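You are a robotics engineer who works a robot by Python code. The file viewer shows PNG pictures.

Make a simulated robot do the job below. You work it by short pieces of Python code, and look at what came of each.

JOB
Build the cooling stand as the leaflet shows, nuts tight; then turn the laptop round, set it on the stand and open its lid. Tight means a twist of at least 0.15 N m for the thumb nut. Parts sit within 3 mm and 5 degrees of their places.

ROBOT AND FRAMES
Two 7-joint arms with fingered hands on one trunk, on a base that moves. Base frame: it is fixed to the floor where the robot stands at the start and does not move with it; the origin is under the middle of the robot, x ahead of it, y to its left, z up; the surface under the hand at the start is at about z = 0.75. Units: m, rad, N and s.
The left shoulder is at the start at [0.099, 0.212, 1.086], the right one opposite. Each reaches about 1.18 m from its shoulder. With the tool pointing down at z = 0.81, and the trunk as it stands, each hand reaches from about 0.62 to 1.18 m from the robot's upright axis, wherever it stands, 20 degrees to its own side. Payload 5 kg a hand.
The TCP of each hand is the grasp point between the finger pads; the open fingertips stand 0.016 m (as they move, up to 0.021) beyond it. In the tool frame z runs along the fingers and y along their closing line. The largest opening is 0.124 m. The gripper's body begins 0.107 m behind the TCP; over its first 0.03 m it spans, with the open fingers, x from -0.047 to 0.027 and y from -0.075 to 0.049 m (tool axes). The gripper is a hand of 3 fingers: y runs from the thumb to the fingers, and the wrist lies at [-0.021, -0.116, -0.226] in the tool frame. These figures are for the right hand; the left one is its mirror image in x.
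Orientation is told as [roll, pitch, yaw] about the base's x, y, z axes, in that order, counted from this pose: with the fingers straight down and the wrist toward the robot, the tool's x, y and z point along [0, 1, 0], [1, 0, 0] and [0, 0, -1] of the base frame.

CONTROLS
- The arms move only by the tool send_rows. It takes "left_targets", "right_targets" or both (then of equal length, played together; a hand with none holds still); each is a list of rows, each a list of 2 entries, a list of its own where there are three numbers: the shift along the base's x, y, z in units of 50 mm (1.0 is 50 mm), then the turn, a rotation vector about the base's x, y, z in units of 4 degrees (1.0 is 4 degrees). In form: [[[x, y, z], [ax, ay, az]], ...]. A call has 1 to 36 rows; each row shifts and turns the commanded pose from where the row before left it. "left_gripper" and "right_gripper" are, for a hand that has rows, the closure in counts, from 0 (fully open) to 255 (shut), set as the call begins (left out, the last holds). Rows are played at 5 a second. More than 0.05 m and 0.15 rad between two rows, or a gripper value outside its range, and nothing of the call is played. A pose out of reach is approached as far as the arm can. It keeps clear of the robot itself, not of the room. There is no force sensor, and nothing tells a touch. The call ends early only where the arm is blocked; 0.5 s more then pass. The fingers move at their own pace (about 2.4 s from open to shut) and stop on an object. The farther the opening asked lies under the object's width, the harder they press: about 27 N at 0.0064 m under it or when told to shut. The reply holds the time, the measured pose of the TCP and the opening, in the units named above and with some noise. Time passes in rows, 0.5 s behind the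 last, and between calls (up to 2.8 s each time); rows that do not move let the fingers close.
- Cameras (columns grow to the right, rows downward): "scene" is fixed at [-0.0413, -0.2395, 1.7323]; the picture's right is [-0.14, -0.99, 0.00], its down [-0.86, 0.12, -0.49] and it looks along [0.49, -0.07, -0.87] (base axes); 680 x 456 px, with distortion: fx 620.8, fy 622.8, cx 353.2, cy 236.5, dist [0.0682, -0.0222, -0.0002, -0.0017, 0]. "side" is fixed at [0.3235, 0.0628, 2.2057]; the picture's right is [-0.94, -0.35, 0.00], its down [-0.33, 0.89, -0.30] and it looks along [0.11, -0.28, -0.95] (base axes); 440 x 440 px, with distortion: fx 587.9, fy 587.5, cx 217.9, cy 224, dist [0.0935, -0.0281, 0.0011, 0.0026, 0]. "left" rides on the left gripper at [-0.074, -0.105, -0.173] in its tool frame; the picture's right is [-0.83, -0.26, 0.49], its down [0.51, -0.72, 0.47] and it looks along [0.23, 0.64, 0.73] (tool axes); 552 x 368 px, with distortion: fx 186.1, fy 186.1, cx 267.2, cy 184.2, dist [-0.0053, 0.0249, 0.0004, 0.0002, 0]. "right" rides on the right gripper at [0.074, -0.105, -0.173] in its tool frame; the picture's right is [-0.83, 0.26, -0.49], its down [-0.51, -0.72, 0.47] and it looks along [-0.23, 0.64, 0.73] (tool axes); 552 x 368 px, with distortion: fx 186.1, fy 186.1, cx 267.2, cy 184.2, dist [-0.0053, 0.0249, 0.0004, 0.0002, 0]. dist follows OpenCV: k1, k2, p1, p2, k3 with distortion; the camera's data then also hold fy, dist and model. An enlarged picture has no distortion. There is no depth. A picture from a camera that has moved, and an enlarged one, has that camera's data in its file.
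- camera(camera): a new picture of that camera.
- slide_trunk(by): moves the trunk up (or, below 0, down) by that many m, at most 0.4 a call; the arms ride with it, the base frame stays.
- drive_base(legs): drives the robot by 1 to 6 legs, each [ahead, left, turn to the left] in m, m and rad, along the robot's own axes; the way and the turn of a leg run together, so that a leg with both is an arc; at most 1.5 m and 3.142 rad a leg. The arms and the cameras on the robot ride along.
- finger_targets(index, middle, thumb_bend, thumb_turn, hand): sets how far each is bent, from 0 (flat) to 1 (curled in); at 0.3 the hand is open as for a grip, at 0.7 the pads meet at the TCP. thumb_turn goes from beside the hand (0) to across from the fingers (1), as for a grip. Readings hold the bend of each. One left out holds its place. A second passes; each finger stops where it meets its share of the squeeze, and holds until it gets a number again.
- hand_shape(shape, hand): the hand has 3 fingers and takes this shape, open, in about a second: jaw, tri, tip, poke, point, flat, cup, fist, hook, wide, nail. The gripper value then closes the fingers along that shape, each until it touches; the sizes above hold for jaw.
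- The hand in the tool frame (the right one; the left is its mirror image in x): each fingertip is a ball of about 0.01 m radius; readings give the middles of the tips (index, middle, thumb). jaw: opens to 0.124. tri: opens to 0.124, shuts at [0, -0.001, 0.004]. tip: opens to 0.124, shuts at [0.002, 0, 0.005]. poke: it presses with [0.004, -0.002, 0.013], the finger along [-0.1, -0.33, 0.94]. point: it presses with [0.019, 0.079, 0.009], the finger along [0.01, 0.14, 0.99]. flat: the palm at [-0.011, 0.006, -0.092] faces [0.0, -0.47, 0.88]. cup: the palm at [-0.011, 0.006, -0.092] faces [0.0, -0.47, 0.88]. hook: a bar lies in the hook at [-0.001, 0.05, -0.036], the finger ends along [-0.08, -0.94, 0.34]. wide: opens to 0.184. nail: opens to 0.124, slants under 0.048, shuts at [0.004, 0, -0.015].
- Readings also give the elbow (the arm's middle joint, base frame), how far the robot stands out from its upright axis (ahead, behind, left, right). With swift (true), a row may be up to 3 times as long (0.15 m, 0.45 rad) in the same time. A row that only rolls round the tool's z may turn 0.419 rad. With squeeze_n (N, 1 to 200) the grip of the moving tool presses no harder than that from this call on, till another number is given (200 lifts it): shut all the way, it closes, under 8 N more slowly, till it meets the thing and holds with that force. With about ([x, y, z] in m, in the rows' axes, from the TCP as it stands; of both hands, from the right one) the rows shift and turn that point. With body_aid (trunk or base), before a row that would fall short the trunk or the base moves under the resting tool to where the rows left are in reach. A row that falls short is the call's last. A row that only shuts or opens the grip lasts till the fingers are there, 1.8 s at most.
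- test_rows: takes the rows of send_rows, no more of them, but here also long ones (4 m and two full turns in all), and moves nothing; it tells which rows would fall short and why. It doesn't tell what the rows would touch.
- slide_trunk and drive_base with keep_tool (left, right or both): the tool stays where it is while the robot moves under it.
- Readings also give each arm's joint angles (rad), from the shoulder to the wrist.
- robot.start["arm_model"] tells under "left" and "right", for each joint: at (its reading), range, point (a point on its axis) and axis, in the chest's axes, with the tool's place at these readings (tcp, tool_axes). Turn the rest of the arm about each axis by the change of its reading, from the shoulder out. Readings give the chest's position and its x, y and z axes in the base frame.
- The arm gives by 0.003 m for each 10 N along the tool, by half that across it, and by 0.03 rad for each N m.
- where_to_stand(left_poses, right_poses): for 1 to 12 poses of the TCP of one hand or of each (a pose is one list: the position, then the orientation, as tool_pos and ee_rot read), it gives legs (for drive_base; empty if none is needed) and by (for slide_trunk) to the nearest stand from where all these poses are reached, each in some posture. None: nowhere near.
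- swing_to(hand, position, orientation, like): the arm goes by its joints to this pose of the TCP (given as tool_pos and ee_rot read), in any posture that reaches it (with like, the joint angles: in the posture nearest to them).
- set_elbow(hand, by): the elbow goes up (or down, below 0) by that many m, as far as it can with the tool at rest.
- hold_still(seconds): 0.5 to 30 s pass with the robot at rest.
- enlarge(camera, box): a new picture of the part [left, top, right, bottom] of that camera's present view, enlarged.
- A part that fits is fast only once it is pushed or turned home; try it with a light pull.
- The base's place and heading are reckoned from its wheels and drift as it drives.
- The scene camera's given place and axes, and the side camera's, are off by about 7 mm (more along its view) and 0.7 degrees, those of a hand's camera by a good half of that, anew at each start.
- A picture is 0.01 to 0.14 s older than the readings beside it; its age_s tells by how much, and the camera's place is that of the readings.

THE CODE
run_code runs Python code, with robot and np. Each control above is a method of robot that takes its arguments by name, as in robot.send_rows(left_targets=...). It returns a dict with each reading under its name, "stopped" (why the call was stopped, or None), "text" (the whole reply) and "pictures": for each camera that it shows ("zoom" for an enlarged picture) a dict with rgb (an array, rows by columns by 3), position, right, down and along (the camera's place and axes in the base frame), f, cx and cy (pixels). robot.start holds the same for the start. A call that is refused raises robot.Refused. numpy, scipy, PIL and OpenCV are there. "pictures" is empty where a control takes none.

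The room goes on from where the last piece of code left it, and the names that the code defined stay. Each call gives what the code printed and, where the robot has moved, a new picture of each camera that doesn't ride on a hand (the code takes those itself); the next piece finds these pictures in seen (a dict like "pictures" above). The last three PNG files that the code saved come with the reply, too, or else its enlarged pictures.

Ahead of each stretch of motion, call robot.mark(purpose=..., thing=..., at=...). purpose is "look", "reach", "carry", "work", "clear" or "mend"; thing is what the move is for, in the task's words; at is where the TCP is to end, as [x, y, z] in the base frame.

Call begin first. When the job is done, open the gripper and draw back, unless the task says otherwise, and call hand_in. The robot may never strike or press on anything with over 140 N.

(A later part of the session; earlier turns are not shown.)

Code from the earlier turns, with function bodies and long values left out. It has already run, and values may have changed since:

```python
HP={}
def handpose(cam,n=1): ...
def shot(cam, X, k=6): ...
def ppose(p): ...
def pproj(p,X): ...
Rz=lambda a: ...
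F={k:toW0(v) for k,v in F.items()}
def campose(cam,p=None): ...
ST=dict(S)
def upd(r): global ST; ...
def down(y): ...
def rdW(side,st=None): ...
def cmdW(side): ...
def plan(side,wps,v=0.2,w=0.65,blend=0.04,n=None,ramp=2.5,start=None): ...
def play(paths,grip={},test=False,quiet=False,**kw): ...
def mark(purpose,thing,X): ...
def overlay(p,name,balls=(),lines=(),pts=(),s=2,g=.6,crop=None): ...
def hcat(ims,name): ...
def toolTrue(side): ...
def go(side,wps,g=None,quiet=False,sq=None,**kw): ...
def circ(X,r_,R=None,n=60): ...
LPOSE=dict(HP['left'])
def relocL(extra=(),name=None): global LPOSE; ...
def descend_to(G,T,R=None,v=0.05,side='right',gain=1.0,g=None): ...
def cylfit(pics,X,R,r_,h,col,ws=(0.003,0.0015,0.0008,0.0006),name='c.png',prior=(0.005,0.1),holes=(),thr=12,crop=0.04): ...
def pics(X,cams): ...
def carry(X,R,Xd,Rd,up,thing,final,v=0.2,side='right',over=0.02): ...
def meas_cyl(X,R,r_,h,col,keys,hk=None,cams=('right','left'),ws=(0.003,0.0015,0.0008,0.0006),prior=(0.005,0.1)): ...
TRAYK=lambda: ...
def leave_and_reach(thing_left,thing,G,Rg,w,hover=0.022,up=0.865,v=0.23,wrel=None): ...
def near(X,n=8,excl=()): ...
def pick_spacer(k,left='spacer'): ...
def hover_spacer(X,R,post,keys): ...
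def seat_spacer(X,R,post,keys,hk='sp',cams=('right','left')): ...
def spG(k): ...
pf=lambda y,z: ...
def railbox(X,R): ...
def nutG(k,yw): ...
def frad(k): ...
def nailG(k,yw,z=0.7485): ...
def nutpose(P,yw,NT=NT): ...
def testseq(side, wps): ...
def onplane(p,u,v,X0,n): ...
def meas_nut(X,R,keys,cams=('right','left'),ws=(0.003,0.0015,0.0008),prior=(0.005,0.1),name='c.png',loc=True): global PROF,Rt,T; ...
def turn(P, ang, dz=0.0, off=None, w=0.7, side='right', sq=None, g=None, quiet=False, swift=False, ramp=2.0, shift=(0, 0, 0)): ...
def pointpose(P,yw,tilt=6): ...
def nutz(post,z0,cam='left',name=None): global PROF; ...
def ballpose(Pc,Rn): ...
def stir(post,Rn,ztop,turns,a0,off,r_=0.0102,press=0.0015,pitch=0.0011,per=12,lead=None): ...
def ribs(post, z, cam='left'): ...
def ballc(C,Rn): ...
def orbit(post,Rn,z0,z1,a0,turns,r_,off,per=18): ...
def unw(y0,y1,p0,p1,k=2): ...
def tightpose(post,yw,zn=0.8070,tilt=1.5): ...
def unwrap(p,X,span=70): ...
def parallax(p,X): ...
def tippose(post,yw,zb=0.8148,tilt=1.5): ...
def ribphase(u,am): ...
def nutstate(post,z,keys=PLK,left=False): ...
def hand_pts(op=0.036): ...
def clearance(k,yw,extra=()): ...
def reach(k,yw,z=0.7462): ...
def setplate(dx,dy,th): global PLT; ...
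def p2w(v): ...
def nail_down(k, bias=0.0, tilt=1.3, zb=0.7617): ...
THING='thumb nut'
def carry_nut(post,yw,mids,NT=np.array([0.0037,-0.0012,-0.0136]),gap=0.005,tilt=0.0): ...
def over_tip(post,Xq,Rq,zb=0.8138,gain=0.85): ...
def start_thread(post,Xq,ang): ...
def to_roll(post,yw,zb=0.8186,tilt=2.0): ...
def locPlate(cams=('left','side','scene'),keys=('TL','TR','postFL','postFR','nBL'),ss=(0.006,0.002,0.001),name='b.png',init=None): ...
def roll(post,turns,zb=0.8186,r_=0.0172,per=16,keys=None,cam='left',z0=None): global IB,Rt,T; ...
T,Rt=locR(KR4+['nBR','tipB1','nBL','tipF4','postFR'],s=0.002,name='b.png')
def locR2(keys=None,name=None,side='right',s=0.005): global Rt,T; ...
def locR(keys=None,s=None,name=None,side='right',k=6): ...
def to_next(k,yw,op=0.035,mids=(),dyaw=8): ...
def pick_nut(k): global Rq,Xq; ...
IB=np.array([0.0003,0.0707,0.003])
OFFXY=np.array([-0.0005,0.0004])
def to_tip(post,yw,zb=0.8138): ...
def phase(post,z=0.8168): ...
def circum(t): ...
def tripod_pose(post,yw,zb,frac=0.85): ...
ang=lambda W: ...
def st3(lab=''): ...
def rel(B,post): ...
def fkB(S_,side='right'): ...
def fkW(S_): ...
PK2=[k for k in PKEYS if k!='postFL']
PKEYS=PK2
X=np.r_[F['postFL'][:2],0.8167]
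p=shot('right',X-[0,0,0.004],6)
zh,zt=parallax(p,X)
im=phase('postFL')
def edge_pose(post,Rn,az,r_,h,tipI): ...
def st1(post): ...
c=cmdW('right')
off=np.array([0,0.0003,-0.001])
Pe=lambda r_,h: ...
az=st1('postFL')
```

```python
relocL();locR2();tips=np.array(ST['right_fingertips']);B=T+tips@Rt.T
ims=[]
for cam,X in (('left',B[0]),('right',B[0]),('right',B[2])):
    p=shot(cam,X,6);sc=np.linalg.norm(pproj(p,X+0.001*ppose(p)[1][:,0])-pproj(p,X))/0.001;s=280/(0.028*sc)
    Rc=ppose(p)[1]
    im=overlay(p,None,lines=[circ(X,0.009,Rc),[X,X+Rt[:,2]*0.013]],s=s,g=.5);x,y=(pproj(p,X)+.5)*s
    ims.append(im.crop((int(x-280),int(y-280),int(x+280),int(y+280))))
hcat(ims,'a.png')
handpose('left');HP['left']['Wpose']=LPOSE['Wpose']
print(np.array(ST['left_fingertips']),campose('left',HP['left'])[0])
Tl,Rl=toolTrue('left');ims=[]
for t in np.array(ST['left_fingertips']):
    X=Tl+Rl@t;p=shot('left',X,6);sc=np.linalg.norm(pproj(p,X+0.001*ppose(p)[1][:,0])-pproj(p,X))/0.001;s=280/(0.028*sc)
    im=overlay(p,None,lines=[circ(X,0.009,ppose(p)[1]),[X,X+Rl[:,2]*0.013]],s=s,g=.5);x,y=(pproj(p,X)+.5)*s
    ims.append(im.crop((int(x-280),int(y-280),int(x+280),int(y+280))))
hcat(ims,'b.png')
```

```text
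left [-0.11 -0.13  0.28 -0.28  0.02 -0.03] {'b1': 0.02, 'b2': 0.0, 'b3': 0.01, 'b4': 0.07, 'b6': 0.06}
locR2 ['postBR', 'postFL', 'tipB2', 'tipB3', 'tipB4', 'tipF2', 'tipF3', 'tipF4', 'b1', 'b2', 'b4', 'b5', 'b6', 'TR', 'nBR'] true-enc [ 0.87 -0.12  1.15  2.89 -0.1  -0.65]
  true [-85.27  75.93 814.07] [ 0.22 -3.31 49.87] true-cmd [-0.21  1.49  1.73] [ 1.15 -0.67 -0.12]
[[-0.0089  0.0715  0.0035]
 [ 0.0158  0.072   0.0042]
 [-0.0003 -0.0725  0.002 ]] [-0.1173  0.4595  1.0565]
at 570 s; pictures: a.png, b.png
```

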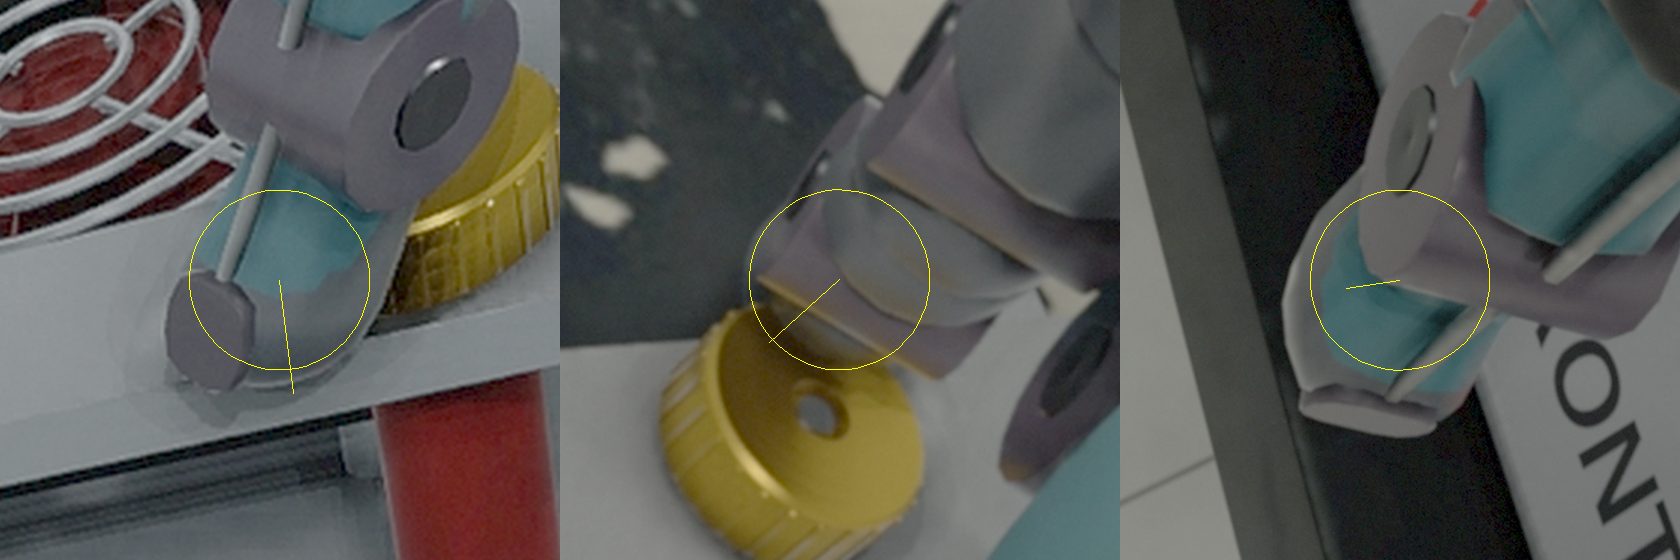

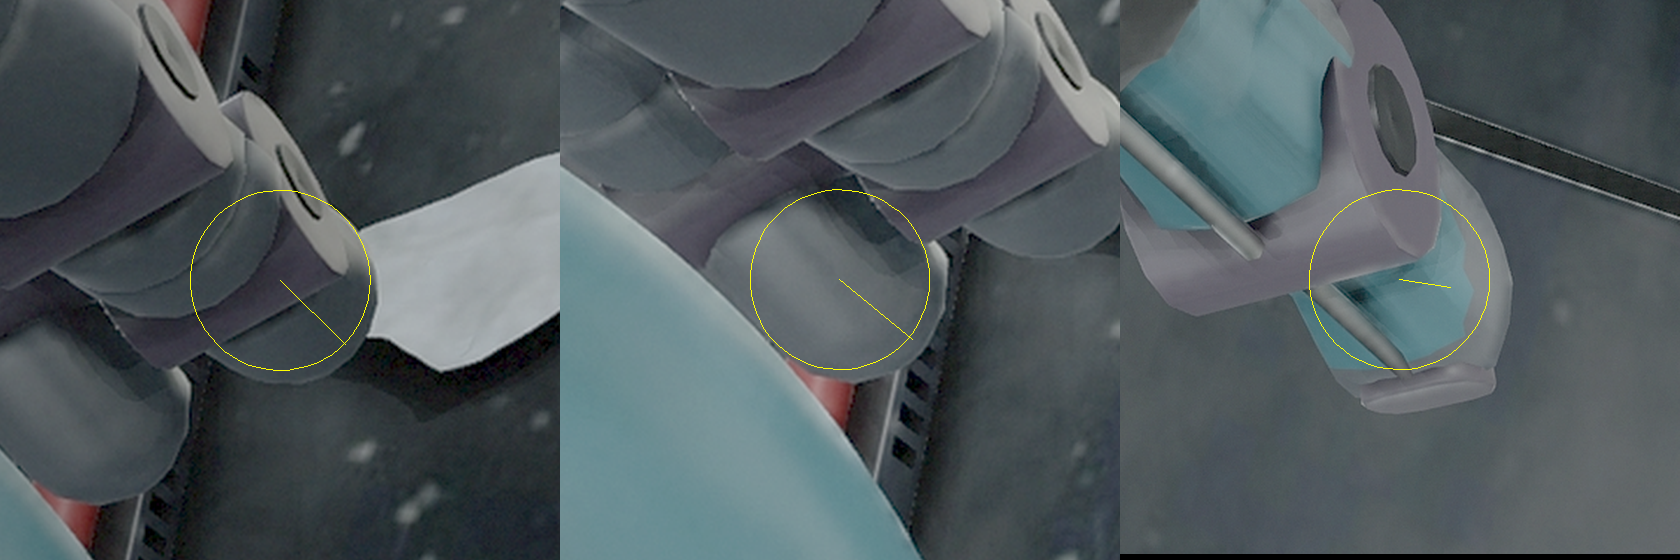

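```python
c=cmdW('right')
mark('clear',THING,c[0]+[0,0,0.034])
go('right',[(c[0]+[0.002,0.003,0.012],c[1],0.005),(c[0]+[0.004,0.005,0.036],c[1])],v=0.1,quiet=True)
r=upd(robot.hand_shape(shape='jaw',hand='right'))
TC=np.array([-0.0035,0.0005,0.0045])
def toppose(post,yw,h):
    Rn=down(np.radians(yw));return np.r_[F[post][:2],0.8168+h]-Rn@TC,Rn
G,Rg=toppose('postFL',105,0.016)
mark('reach',THING,G-[0,0,0.007])
go('right',[(G+[-0.006,-0.008,0.012],Rz(np.radians(-12))@Rg,0.01),(G,Rg)],n=12,g=255,sq=10)
B=st3();rel(B,'postFL');print(circum(B))
im=phase('postFL');im.save('a.png')
```

```text
t 574.6
right W [-54.4 116.3 837.1] rpy [ -0.2  -0.2 104.6] err [-2.2 -0.5 -0.2] [ 0.26 -0.09 -0.36] w 0.0386 q [1.857, 0.56, -1.904, 1.838, 1.833, -0.686, -0.78]
locR2 ['postBL', 'postFL', 'tipB1', 'tipF1', 'tipF2', 'TL', 'nBL'] true-enc [ 0.75 -0.82 -0.04 -0.28  0.49  1.13]
  true [-52.29 116.05 835.64] [ -0.03  -0.24 104.59] true-cmd [-0.11 -0.82 -1.66] [ 0.24  0.04 -0.41]
 tool [[8.9, 27.1, 5.5], [-15.5, 25.4, 4.9], [-0.2, -32.3, 3.5]] [0.59, 0.6, 0.56, 1.0]
  r [28.8 26.8 33.8] ang [130.8  78.7 -81.5] h [13.4 14.1 15.2]
(array([-0.0506,  0.1147,  0.831 ]), np.float64(0.030598270092791643))
rib phase 4.4 az -110.3
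at 576 s; pictures: scene, side, b.png, a.png
```

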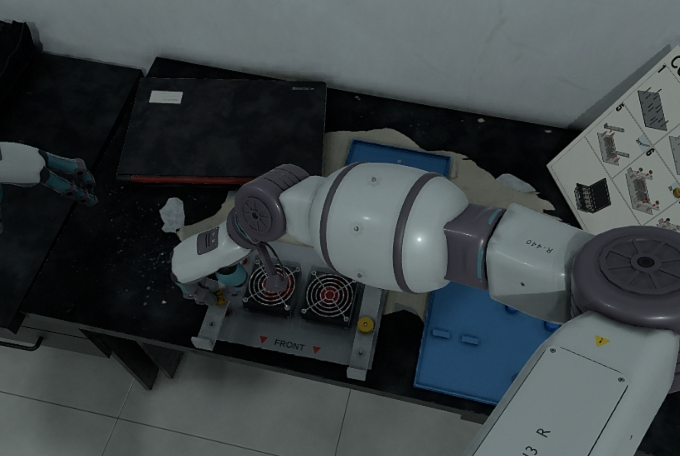

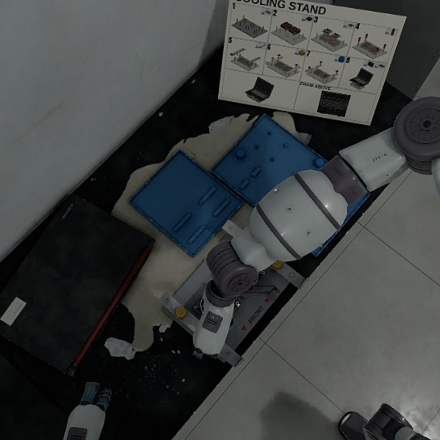

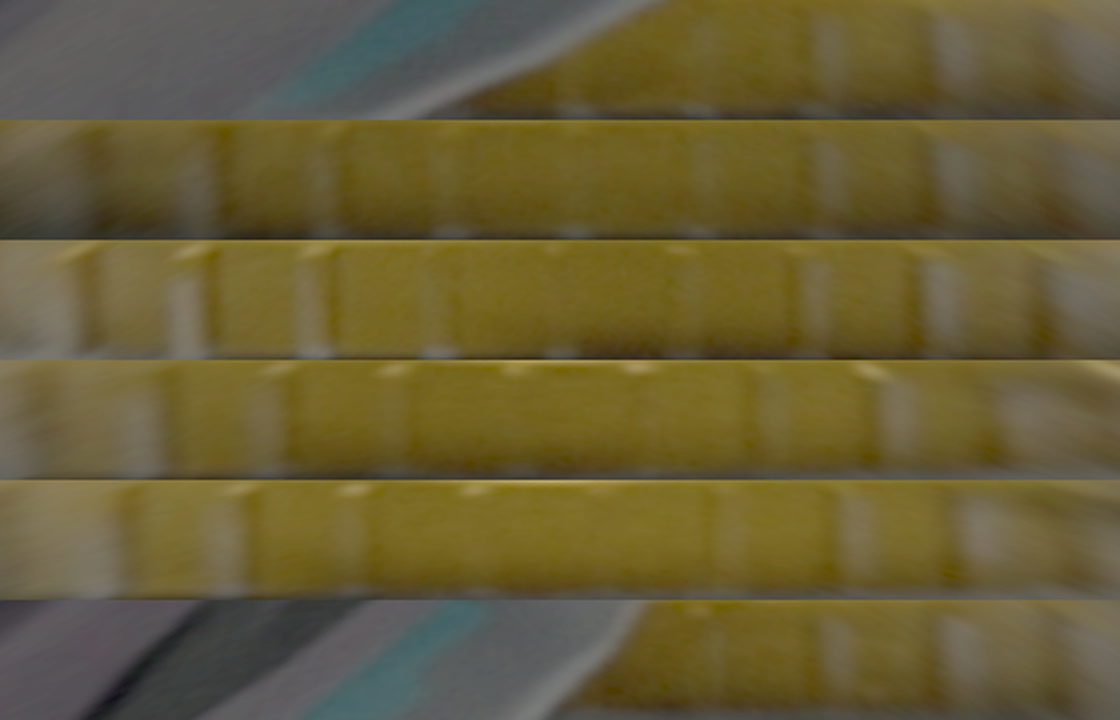

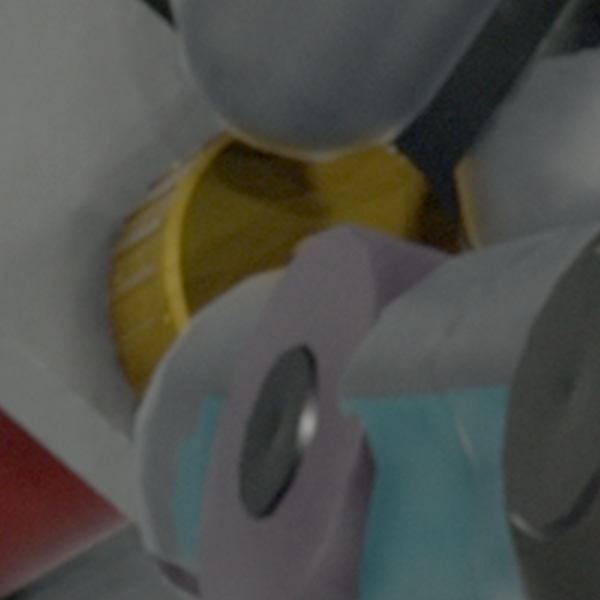

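```python
def fresh():
    r=robot.camera(camera='right');hp=dict(HP);upd(r);HP.update(hp);return 'right_fingertips' in r
print(fresh());B=st3();rel(B,'postFL');print(circum(B),F['postFL'],ST['right_grip_width'])
```

```text
False
locR2 ['postBL', 'tipB1', 'tipF1', 'tipF2', 'TL', 'nBL'] true-enc [ 0.74 -0.8  -0.03 -0.5  -0.13  0.64]
  true [-52.3  116.05 835.62] [ -0.07  -0.2  104.52] true-cmd [-0.12 -0.83 -1.68] [ 0.21 -0.01 -0.48]
 tool [[8.9, 27.1, 5.5], [-15.5, 25.4, 4.9], [-0.2, -32.3, 3.5]] [0.59, 0.6, 0.56, 1.0]
  r [28.8 26.8 33.8] ang [130.7  78.7 -81.6] h [13.4 14.  15.2]
(array([-0.0506,  0.1147,  0.831 ]), np.float64(0.030597722219709453)) [-0.0489  0.1183  0.8163] 0.0386
at 576 s; pictures: 2944_zoom.png, 2945_zoom.png, 2946_zoom.png
```

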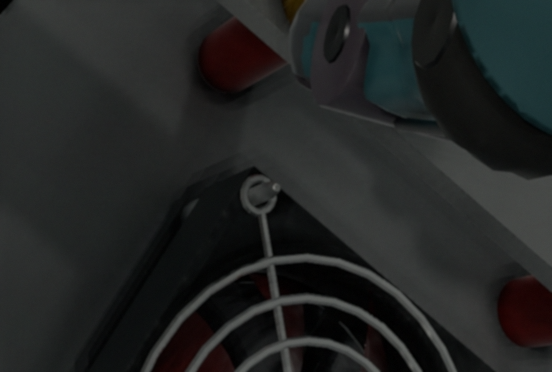

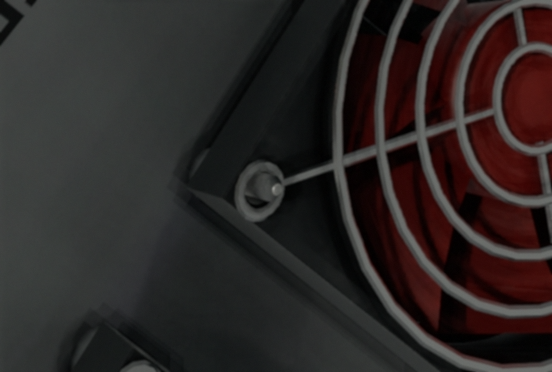

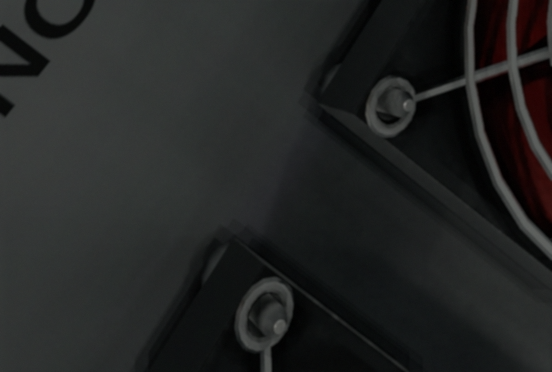

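```python
c=cmdW('right');d=np.array([0.0,0.0003,0])
mark('work',THING,c[0]+d-[0,0,0.006])
play({'right':[(c[0]+d-[0,0,h],c[1]) for h in (0.004,0.009,0.016,0.022)]})
B=st3();rel(B,'postFL');print(circum(B))
im=phase('postFL');im.save('a.png')
```

```text
t 576.9
right W [-54.8 121.6 832.5] rpy [ -0.4  -0.9 104.5] err [-2.7  4.4 17.2] [ 0.93 -0.15 -0.54] w 0.0 q [1.836, 0.555, -1.892, 1.826, 1.829, -0.681, -0.789]
locR2 ['postBL', 'tipB1', 'tipF1', 'tipF2', 'TL', 'nBL'] true-enc [ 0.37 -2.47 -0.04  0.23 -1.01 -1.36]
  true [-53.63 120.62 831.36] [ -0.33  -0.87 104.44] true-cmd [-1.45  3.45 16.06] [ 0.93 -0.1  -0.56]
 tool [[8.5, 1.3, 4.2], [-14.5, 1.7, 3.3], [-0.6, -12.9, 4.0]] [0.71, 0.72, 0.7, 1.0]
  r [13.3 11.8 10. ] ang [173.3  40.7 -95.2] h [10.3 11.4 10.4]
(array([-0.0503,  0.1202,  0.8275]), np.float64(0.011837721471643596))
rib phase 7.3 az -111.6
at 577 s; pictures: scene, side, b.png, a.png
```

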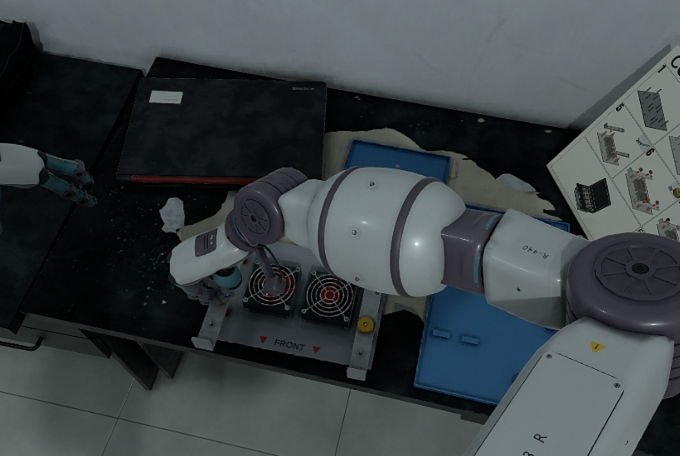

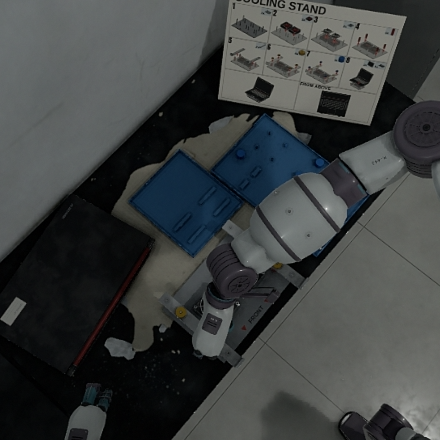

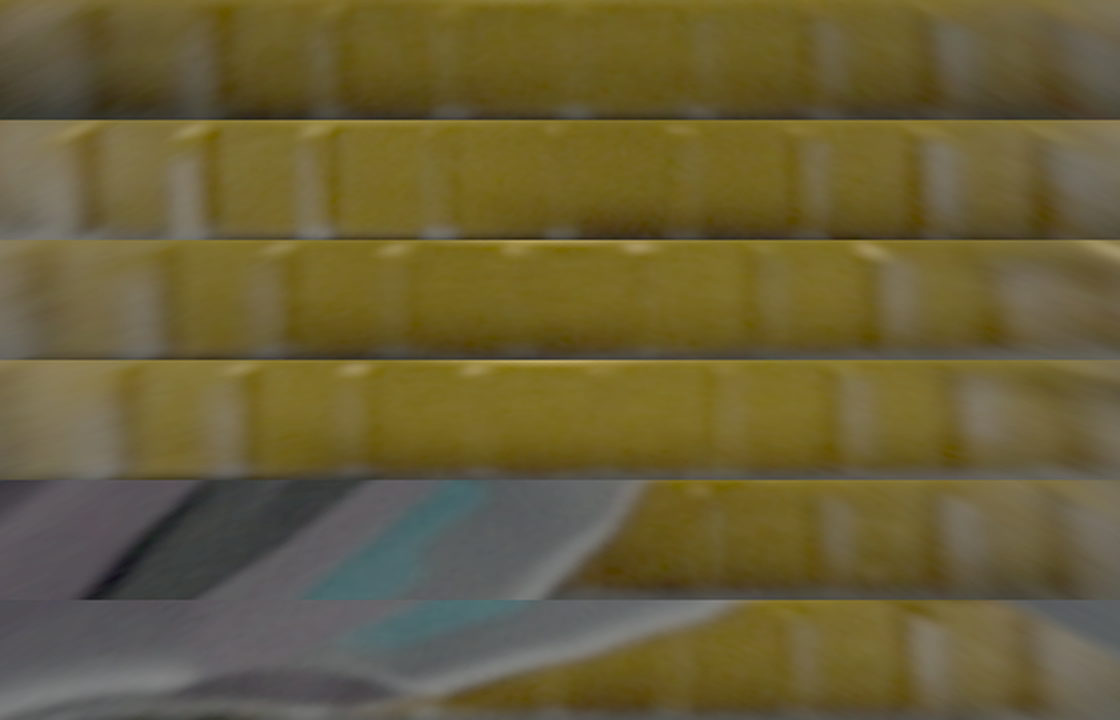

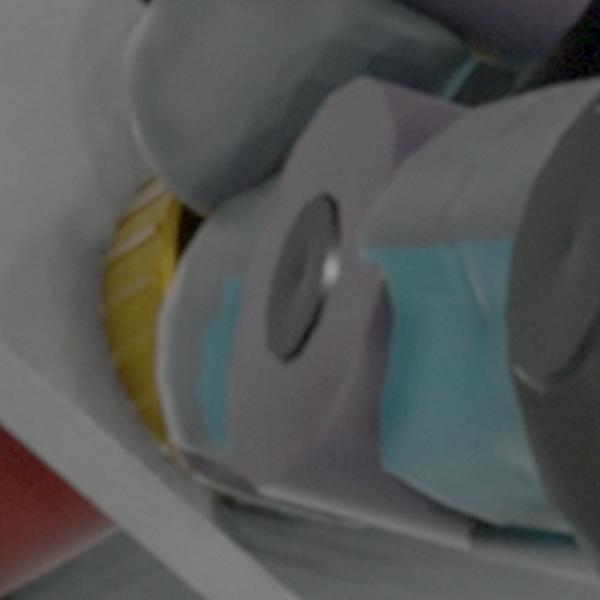

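```python
def twist(post,ang,steps,off1=(0.0005,0.0015),dz=0.0):
    c=cmdW('right');cc=circum(np.array(ST['right_fingertips']))[0]
    p0=c[0]+c[1]@cc;p1=np.r_[F[post][:2]-np.array(off1),p0[2]+dz]
    ts=np.cumsum(steps)/np.sum(steps);poses=[]
    for t in ts:
        Rn=Rz(np.radians(ang*t))@c[1];poses.append((p0+(p1-p0)*t-Rn@cc,Rn))
    mark('work',THING,poses[-1][0]+[0,0,0.016])
    return play({'right':poses},swift=True)
twist('postFL',-90,[0.7,1,1,1,0.8])
B=st3();rel(B,'postFL');print(circum(B))
im=phase('postFL');im.save('a.png')
```

```text
t 579.0
right W [-49.7 124.4 832.3] rpy [ 0.6 -0.9 15.4] err [-0.7  4.3 17. ] [ 0.85 -0.7   0.38] w 0.0 q [1.471, 0.539, -1.585, 2.126, 0.421, -1.407, 1.382]
locR2 ['postFR', 'tipB2', 'tipB3', 'tipB4', 'tipF2', 'tipF3', 'tipF4', 'b1', 'b2', 'b3', 'b4', 'b5', 'b6', 'TL', 'TR', 'nFR'] true-enc [ 1.03 -0.26 -0.57  0.5   0.5   0.31]
  true [-48.57 124.05 830.83] [ 0.66 -0.94 15.34] true-cmd [ 0.38  4.   15.53] [ 0.88 -0.74  0.35]
 tool [[8.4, 1.0, 2.9], [-14.2, 1.1, 2.8], [-2.6, -11.5, 4.1]] [0.72, 0.72, 0.7, 1.0]
  r [14.2  9.2 10. ] ang [ 93.5 -55.4 178.3] h [11.2 11.1  9.7]
(array([-0.0479,  0.1213,  0.8275]), np.float64(0.01136054016756097))
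rib phase 12.3 az 160.3
at 579 s; pictures: scene, side, b.png, a.png
```

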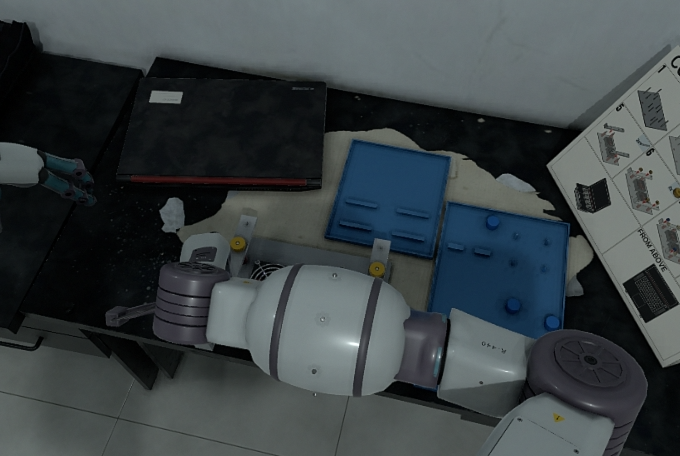

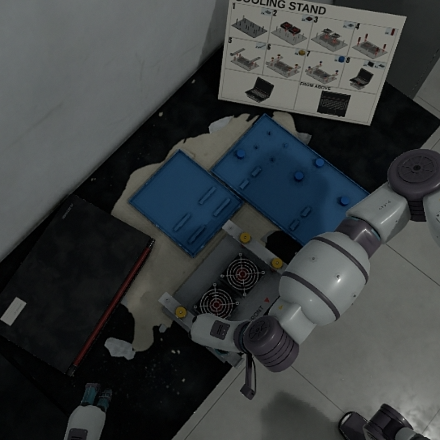

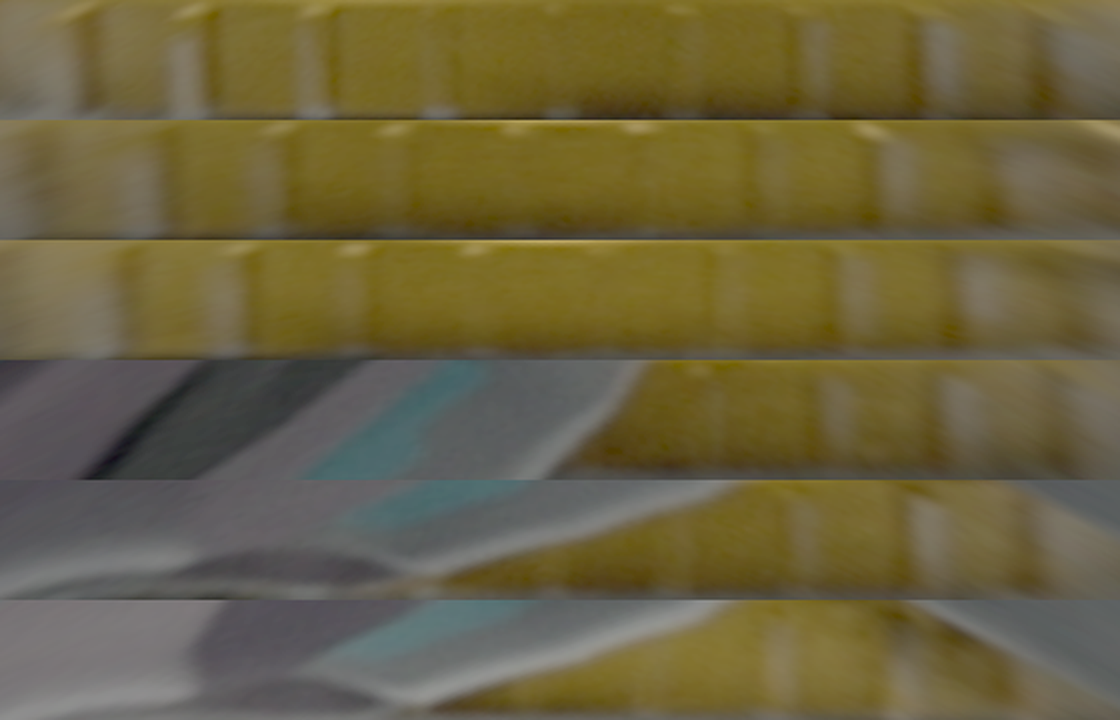

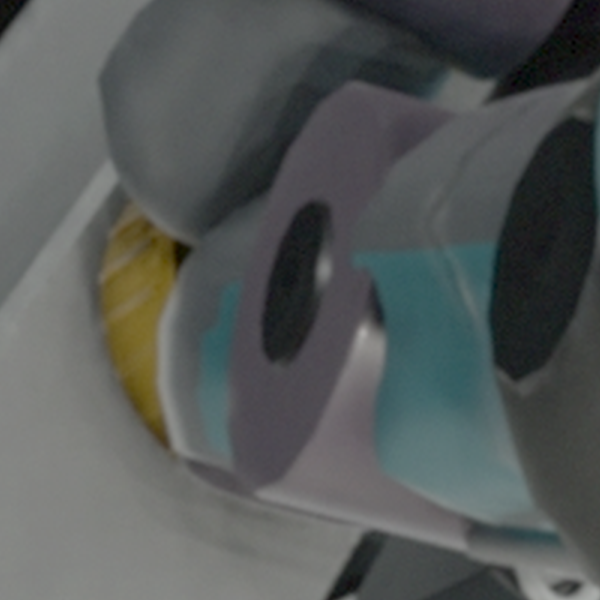

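```python
c=cmdW('right')
TC=np.array([-0.003,-0.001,0.004])
G,Rg=toppose('postBL',100,0.018)
mark('clear',THING,c[0]+[0,0,0.028])
p1=[(c[0]+[0,0,h],c[1]) for h in (0.009,0.019,0.027)]
mark('reach',THING,G-[0,0,0.008])
p2=plan('right',[(G+[-0.01,0,0.007],Rz(np.radians(-8))@Rg,0.01),(G,Rg)],w=0.72,start=p1[-1],ramp=1.5)
play({'right':p1+p2})
B=st3();rel(B,'postBL');print(circum(B))
def above(k,n=2):
    out=[]
    for i in range(n):
        X=np.r_[F[k][:2],0.8167];p=shot('right',X-[0,0,0.004],6);zh,zt=parallax(p,X);out.append((round(zh*1000,2),round(zt*1000,2),round((zh-zt)*1000,2)))
    print(k,'hole,tip,above',out)
above('postFL');hcat([phase('postFL'),phase('postBL')],'a.png')
```

```text
t 582.5
right W [ 46.8 120.  836.9] rpy [-0.2 -0.4 99.8] err [-1.1 -1.2 -1.9] [ 0.38 -0.1  -0.23] w 0.0 q [1.731, 0.508, -1.691, 1.583, 1.845, -0.846, -0.866]
locR2 ['postFL', 'tipB1', 'tipB2', 'tipB3', 'tipF1', 'tipF2', 'b1', 'b2', 'b4', 'b5', 'b6', 'TL', 'nBL'] true-enc [-1.49 -1.82 -0.3   0.29 -1.04 -0.67]
  true [ 48.01 120.78 836.28] [-0.22 -0.42 99.7 ] true-cmd [ 0.1  -0.38 -2.52] [ 0.45 -0.15 -0.3 ]
 tool [[8.7, 3.9, 3.1], [-16.8, 3.0, 3.1], [-1.1, -9.0, 3.7]] [0.71, 0.72, 0.71, 1.0]
  r [12.5 14.3  8.6] ang [168.5  24.4 -92.8] h [16.4 16.5 15.7]
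(array([0.0514, 0.1249, 0.833 ]), np.float64(0.012757893891632704))
postFL hole,tip,above [(np.float64(816.87), np.float64(816.28), np.float64(0.59)), (np.float64(816.88), np.float64(816.28), np.float64(0.59))]
rib phase 12.8 az -70.8
rib phase 11.0 az -115.5
at 582 s; pictures: scene, side, b.png, a.png
```

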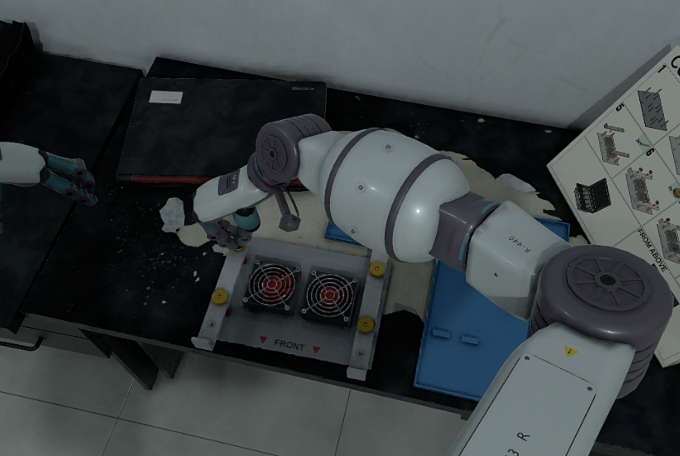

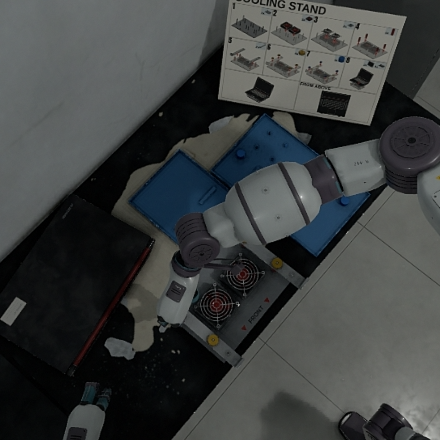

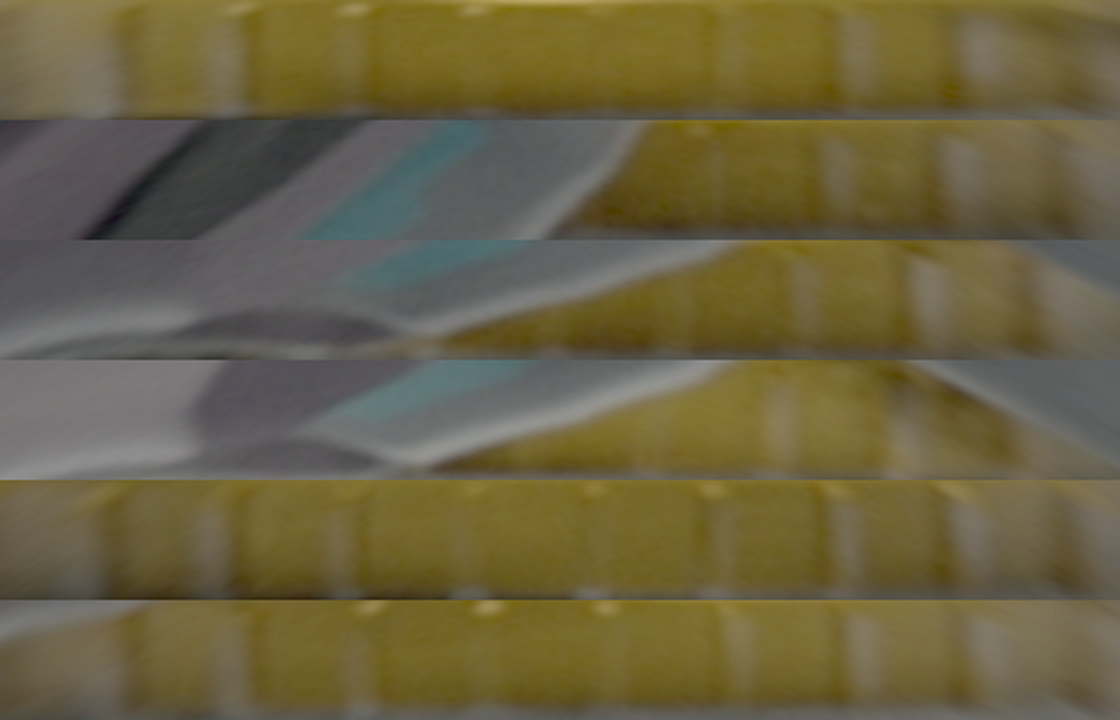

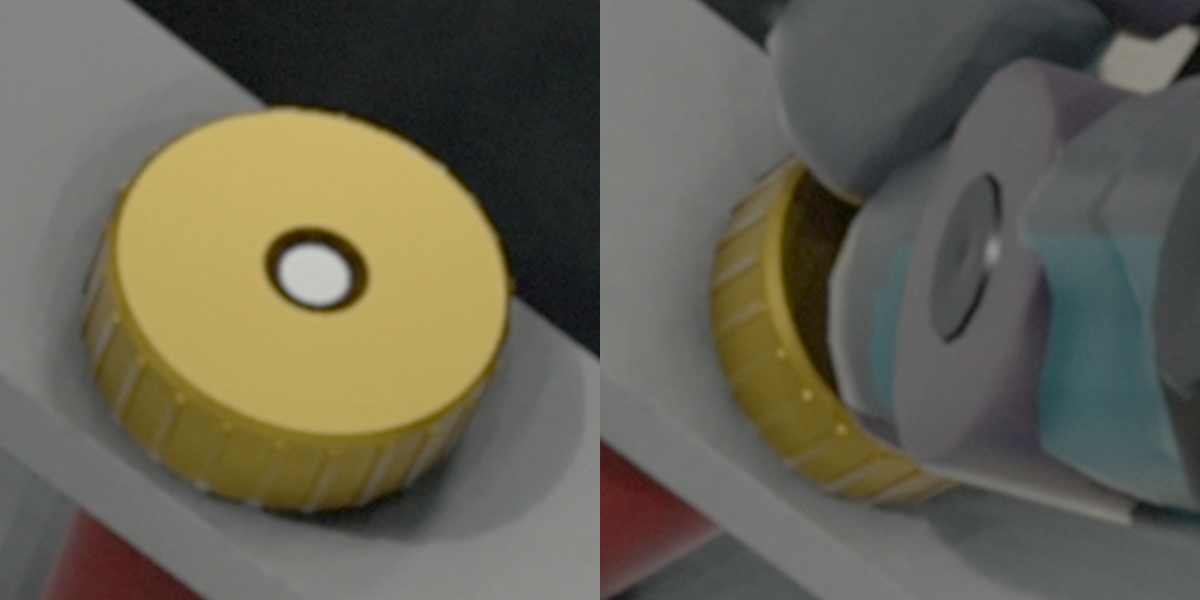

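```python
c=cmdW('right');B0=B.copy();T0_=T.copy()
d=np.array([-0.0005,-0.0045,0])
mark('work',THING,c[0]+d-[0,0,0.006])
play({'right':[(c[0]+d*f-[0,0,h],c[1]) for f,h in ((0.7,0.002),(1,0.005),(1,0.011),(1,0.018),(1,0.024))]})
B1=st3();rel(B1,'postBL');print(circum(B1));T1_=T.copy()
c=cmdW('right')
play({'right':[(c[0]+[x,0,0],c[1]) for x in (0.0035,0.007)]})
B2=st3();rel(B2,'postBL');print(((B2-B1)*1000).round(1),((T-T1_)*1000).round(1))
im=phase('postBL');im.save('a.png')
```

```text
t 583.8
right W [ 45.  121.  831.6] rpy [-0.1 -0.9 99.5] err [-2.4  4.4 16.8] [ 0.93  0.06 -0.46] w 0.0 q [1.71, 0.51, -1.679, 1.571, 1.845, -0.846, -0.881]
locR2 ['postFL', 'tipB1', 'tipB2', 'tipB3', 'tipF1', 'tipF2', 'b1', 'b2', 'b4', 'b5', 'b6', 'TL'] true-enc [-0.01 -2.29  0.06 -0.06 -2.29  0.16]
  true [ 47.08 119.86 831.06] [-0.29 -0.94 99.51] true-cmd [-0.33  3.2  16.26] [ 0.97 -0.13 -0.49]
 tool [[7.5, 1.0, 3.7], [-16.8, 3.0, 3.1], [-2.2, -10.2, 3.8]] [0.72, 0.72, 0.7, 1.0]
  r [11.6 13.1 10.5] ang [-174.9   22.2  -90.5] h [10.5 11.3 10.3]
(array([0.0514, 0.1224, 0.8275]), np.float64(0.012191563276591306))
t 584.4
right W [ 47.5 119.6 832.3] rpy [ 0.2 -1.  99.8] err [-6.9  2.9 17.5] [ 0.93  0.41 -0.23] w 0.0 q [1.707, 0.504, -1.672, 1.557, 1.855, -0.859, -0.894]
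locR2 ['postFL', 'tipB1', 'tipB2', 'tipB3', 'tipF1', 'tipF2', 'b1', 'b2', 'b4', 'b5', 'b6', 'TL'] true-enc [ 0.15 -0.79 -0.5   0.49 -1.19 -1.43]
  true [ 47.8  119.64 831.22] [ 0.11 -0.96 99.7 ] true-cmd [-6.62  2.98 16.42] [ 0.92  0.27 -0.3 ]
 tool [[9.0, 0.5, 3.9], [-16.8, 3.0, 3.1], [-2.2, -10.2, 3.8]] [0.72, 0.72, 0.7, 1.0]
  r [12.4 13.7 10.7] ang [-170.6   20.5  -86.6] h [10.5 11.3 10.4]
[[-0.7 -1.   0. ]
 [ 0.7 -0.2  0. ]
 [ 0.7 -0.2  0.1]] [ 0.7 -0.2  0.2]
rib phase 11.2 az -114.6
at 584 s; pictures: scene, side, b.png, a.png
```

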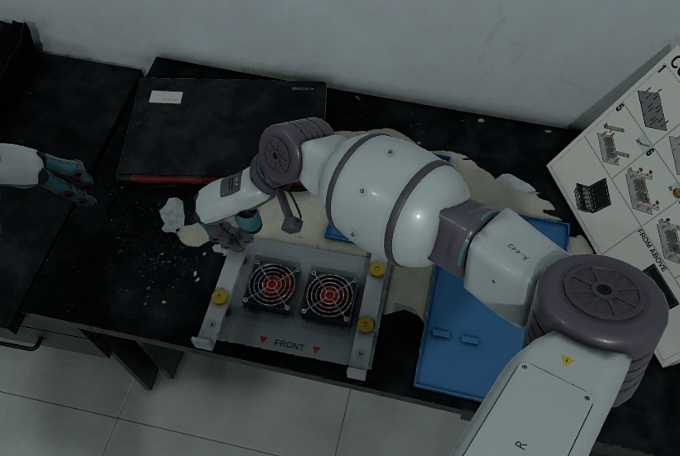

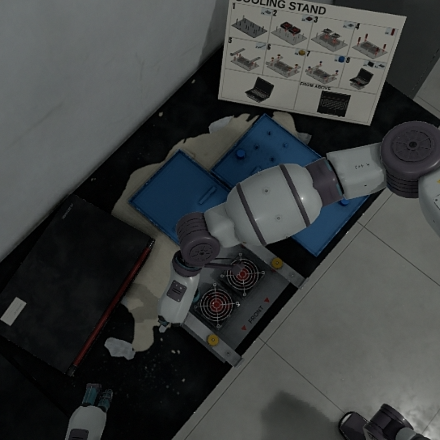

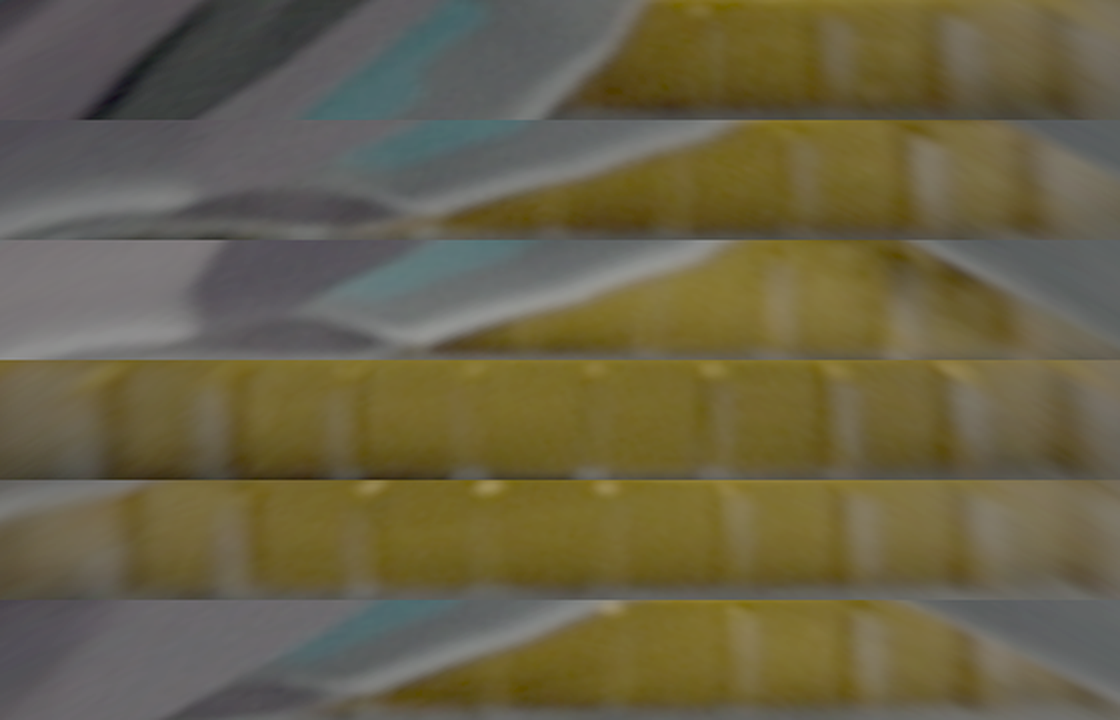

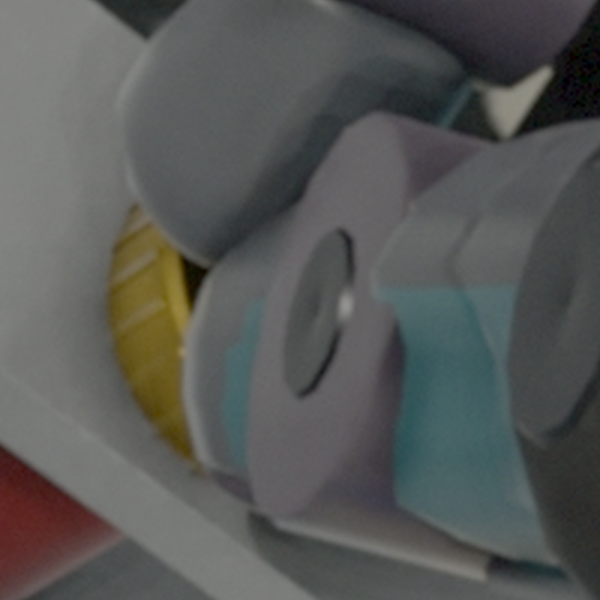

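```python
c=cmdW('right');T2_=T.copy();Re2=rdW('right')[0]
play({'right':[(c[0]+[x,0,0],c[1]) for x in (0.003,0.0055)]})
relocL();locPlate(name=None,keys=PKEYS)
B3=st3();rel(B3,'postBL');print(((B3-B2)*1000).round(1),((T-T2_)*1000).round(1))
im=phase('postBL');im.save('a.png')
```

```text
t 585.1
right W [ 50.7 120.1 831.2] rpy [ 0.7 -1.  99.8] err [-9.2  3.5 16.4] [ 0.91  0.87 -0.22] w 0.0 q [1.703, 0.496, -1.665, 1.536, 1.868, -0.873, -0.906]
left [-2.99 -0.11  2.45 -0.18 -0.01 -0.37] {'b1': 0.02, 'b2': 0.06, 'b3': 0.01, 'b4': 0.17, 'b6': 0.11}
plate [ 3.89 -0.29] deg 1.46 inliers [('si', 'TL', 0.09), ('si', 'TR', 0.05), ('si', 'nBR', 0.44), ('sc', 'TL', 0.06), ('sc', 'TR', 0.06), ('sc', 'nBL', 0.09), ('sc', 'nBR', 0.1)]
locR2 ['postFL', 'tipB1', 'tipB2', 'tipB3', 'tipF1', 'tipF2', 'b1', 'b2', 'b4', 'b5', 'b6', 'TL'] true-enc [-0.32 -1.02 -0.12  0.73 -0.96 -0.33]
  true [ 52.43 120.13 831.29] [ 0.5  -0.9  99.69] true-cmd [-7.48  3.47 16.49] [ 0.8   0.65 -0.3 ]
 tool [[9.0, 0.5, 3.9], [-16.8, 3.0, 3.1], [-2.2, -10.2, 3.8]] [0.72, 0.72, 0.7, 1.0]
  r [ 7.6 18.3 11.8] ang [-166.4   15.9  -62.4] h [10.7 11.3 10.5]
[[ 4.6  0.5  0.1]
 [ 4.6  0.5 -0. ]
 [ 4.6  0.5  0.1]] [4.6 0.5 0.1]
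rib phase 11.8 az -112.4
at 585 s; pictures: scene, side, b.png, a.png
```

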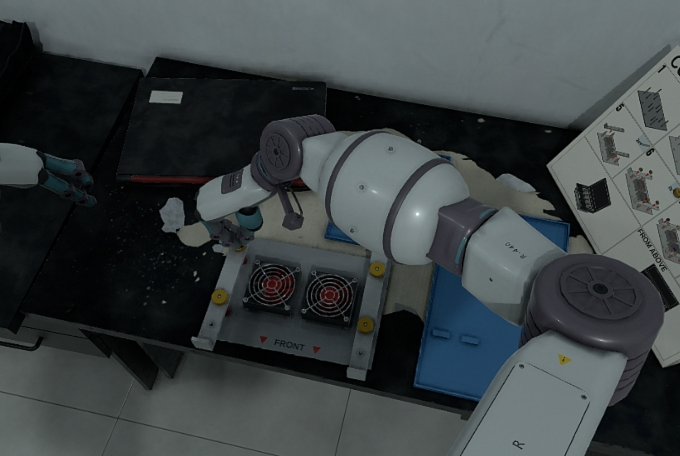

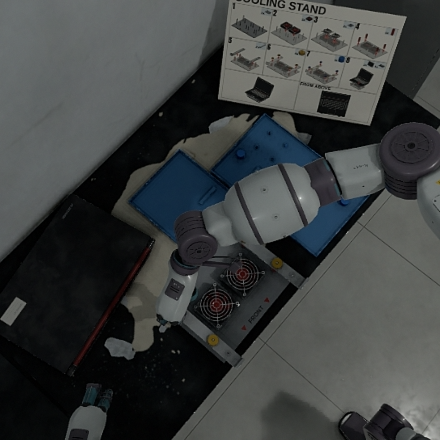

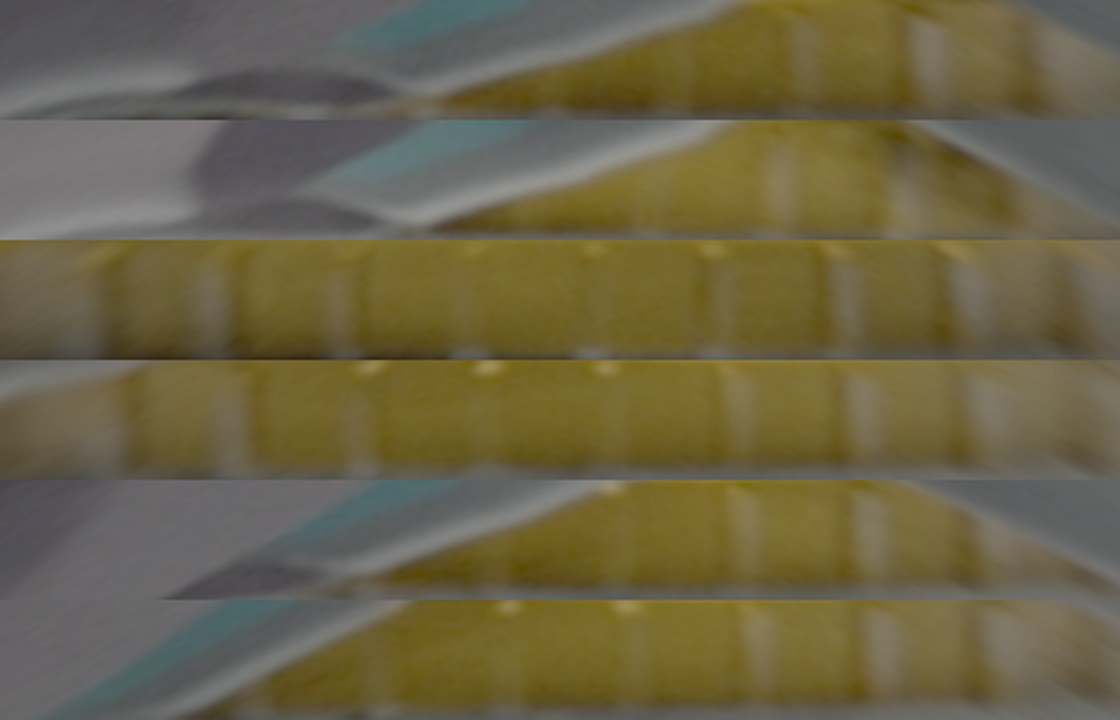

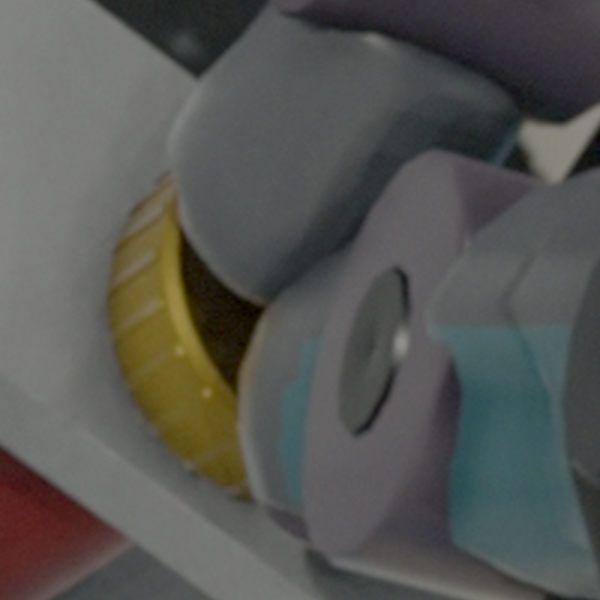

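```python
c=cmdW('right');cc=np.array([-0.003,0.001,0.0035]);post='postBL'
p0=c[0]+c[1]@cc;print(p0*1000)
pA=np.r_[F[post][:2]-np.array([0.002,0.0034]),p0[2]];p1=np.r_[F[post][:2]-np.array([0.0005,0.004]),p0[2]-0.002]
poses=[((p0+pA)/2-c[1]@cc,c[1]),(pA-Rz(np.radians(-4))@c[1]@cc,Rz(np.radians(-4))@c[1])]
for t in np.cumsum([0.6,1,1,1,1,0.7])/5.3:
    Rn=Rz(np.radians(-4-80*t))@c[1];poses.append((pA+(p1-pA)*t-Rn@cc,Rn))
mark('work',THING,poses[-1][0]+[0,0,0.017])
play({'right':poses},swift=True)
B=st3();rel(B,'postBL');print(circum(B))
im=phase('postBL');im.save('a.png')
```

```text
[ 62.6924 118.164  811.3   ]
t 587.2
right W [ 48.7 117.6 828.4] rpy [ 0.6 -0.8 16.1] err [ 0.2 -2.  15.6] [ 0.78 -0.65  0.06] w 0.0 q [1.447, 0.515, -1.457, 1.909, 0.497, -1.279, 1.178]
locR2 ['c1', 'postBR', 'tipB1', 'tipB2', 'tipB3', 'tipB4', 'tipF1', 'b1', 'b2', 'b3', 'b4', 'b5', 'b6', 'nBR'] true-enc [ 1.01  0.66 -0.66  0.44 -1.43  0.74]
  true [ 49.68 117.1  828.01] [ 0.52 -0.86 16.06] true-cmd [ 1.15 -2.46 15.21] [ 0.73 -0.68  0.07]
 tool [[7.9, -5.4, -0.2], [-15.4, 2.7, 3.4], [-4.6, -12.5, 3.2]] [0.74, 0.72, 0.69, 1.0]
  r [ 8.8 18.8 16.6] ang [ 165.2  -72.1 -135.4] h [11.4  7.7  7.8]
(array([0.0505, 0.1139, 0.8258]), np.float64(0.012393274760565922))
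rib phase 11.3 az 164.9
at 587 s; pictures: scene, side, b.png, a.png
```

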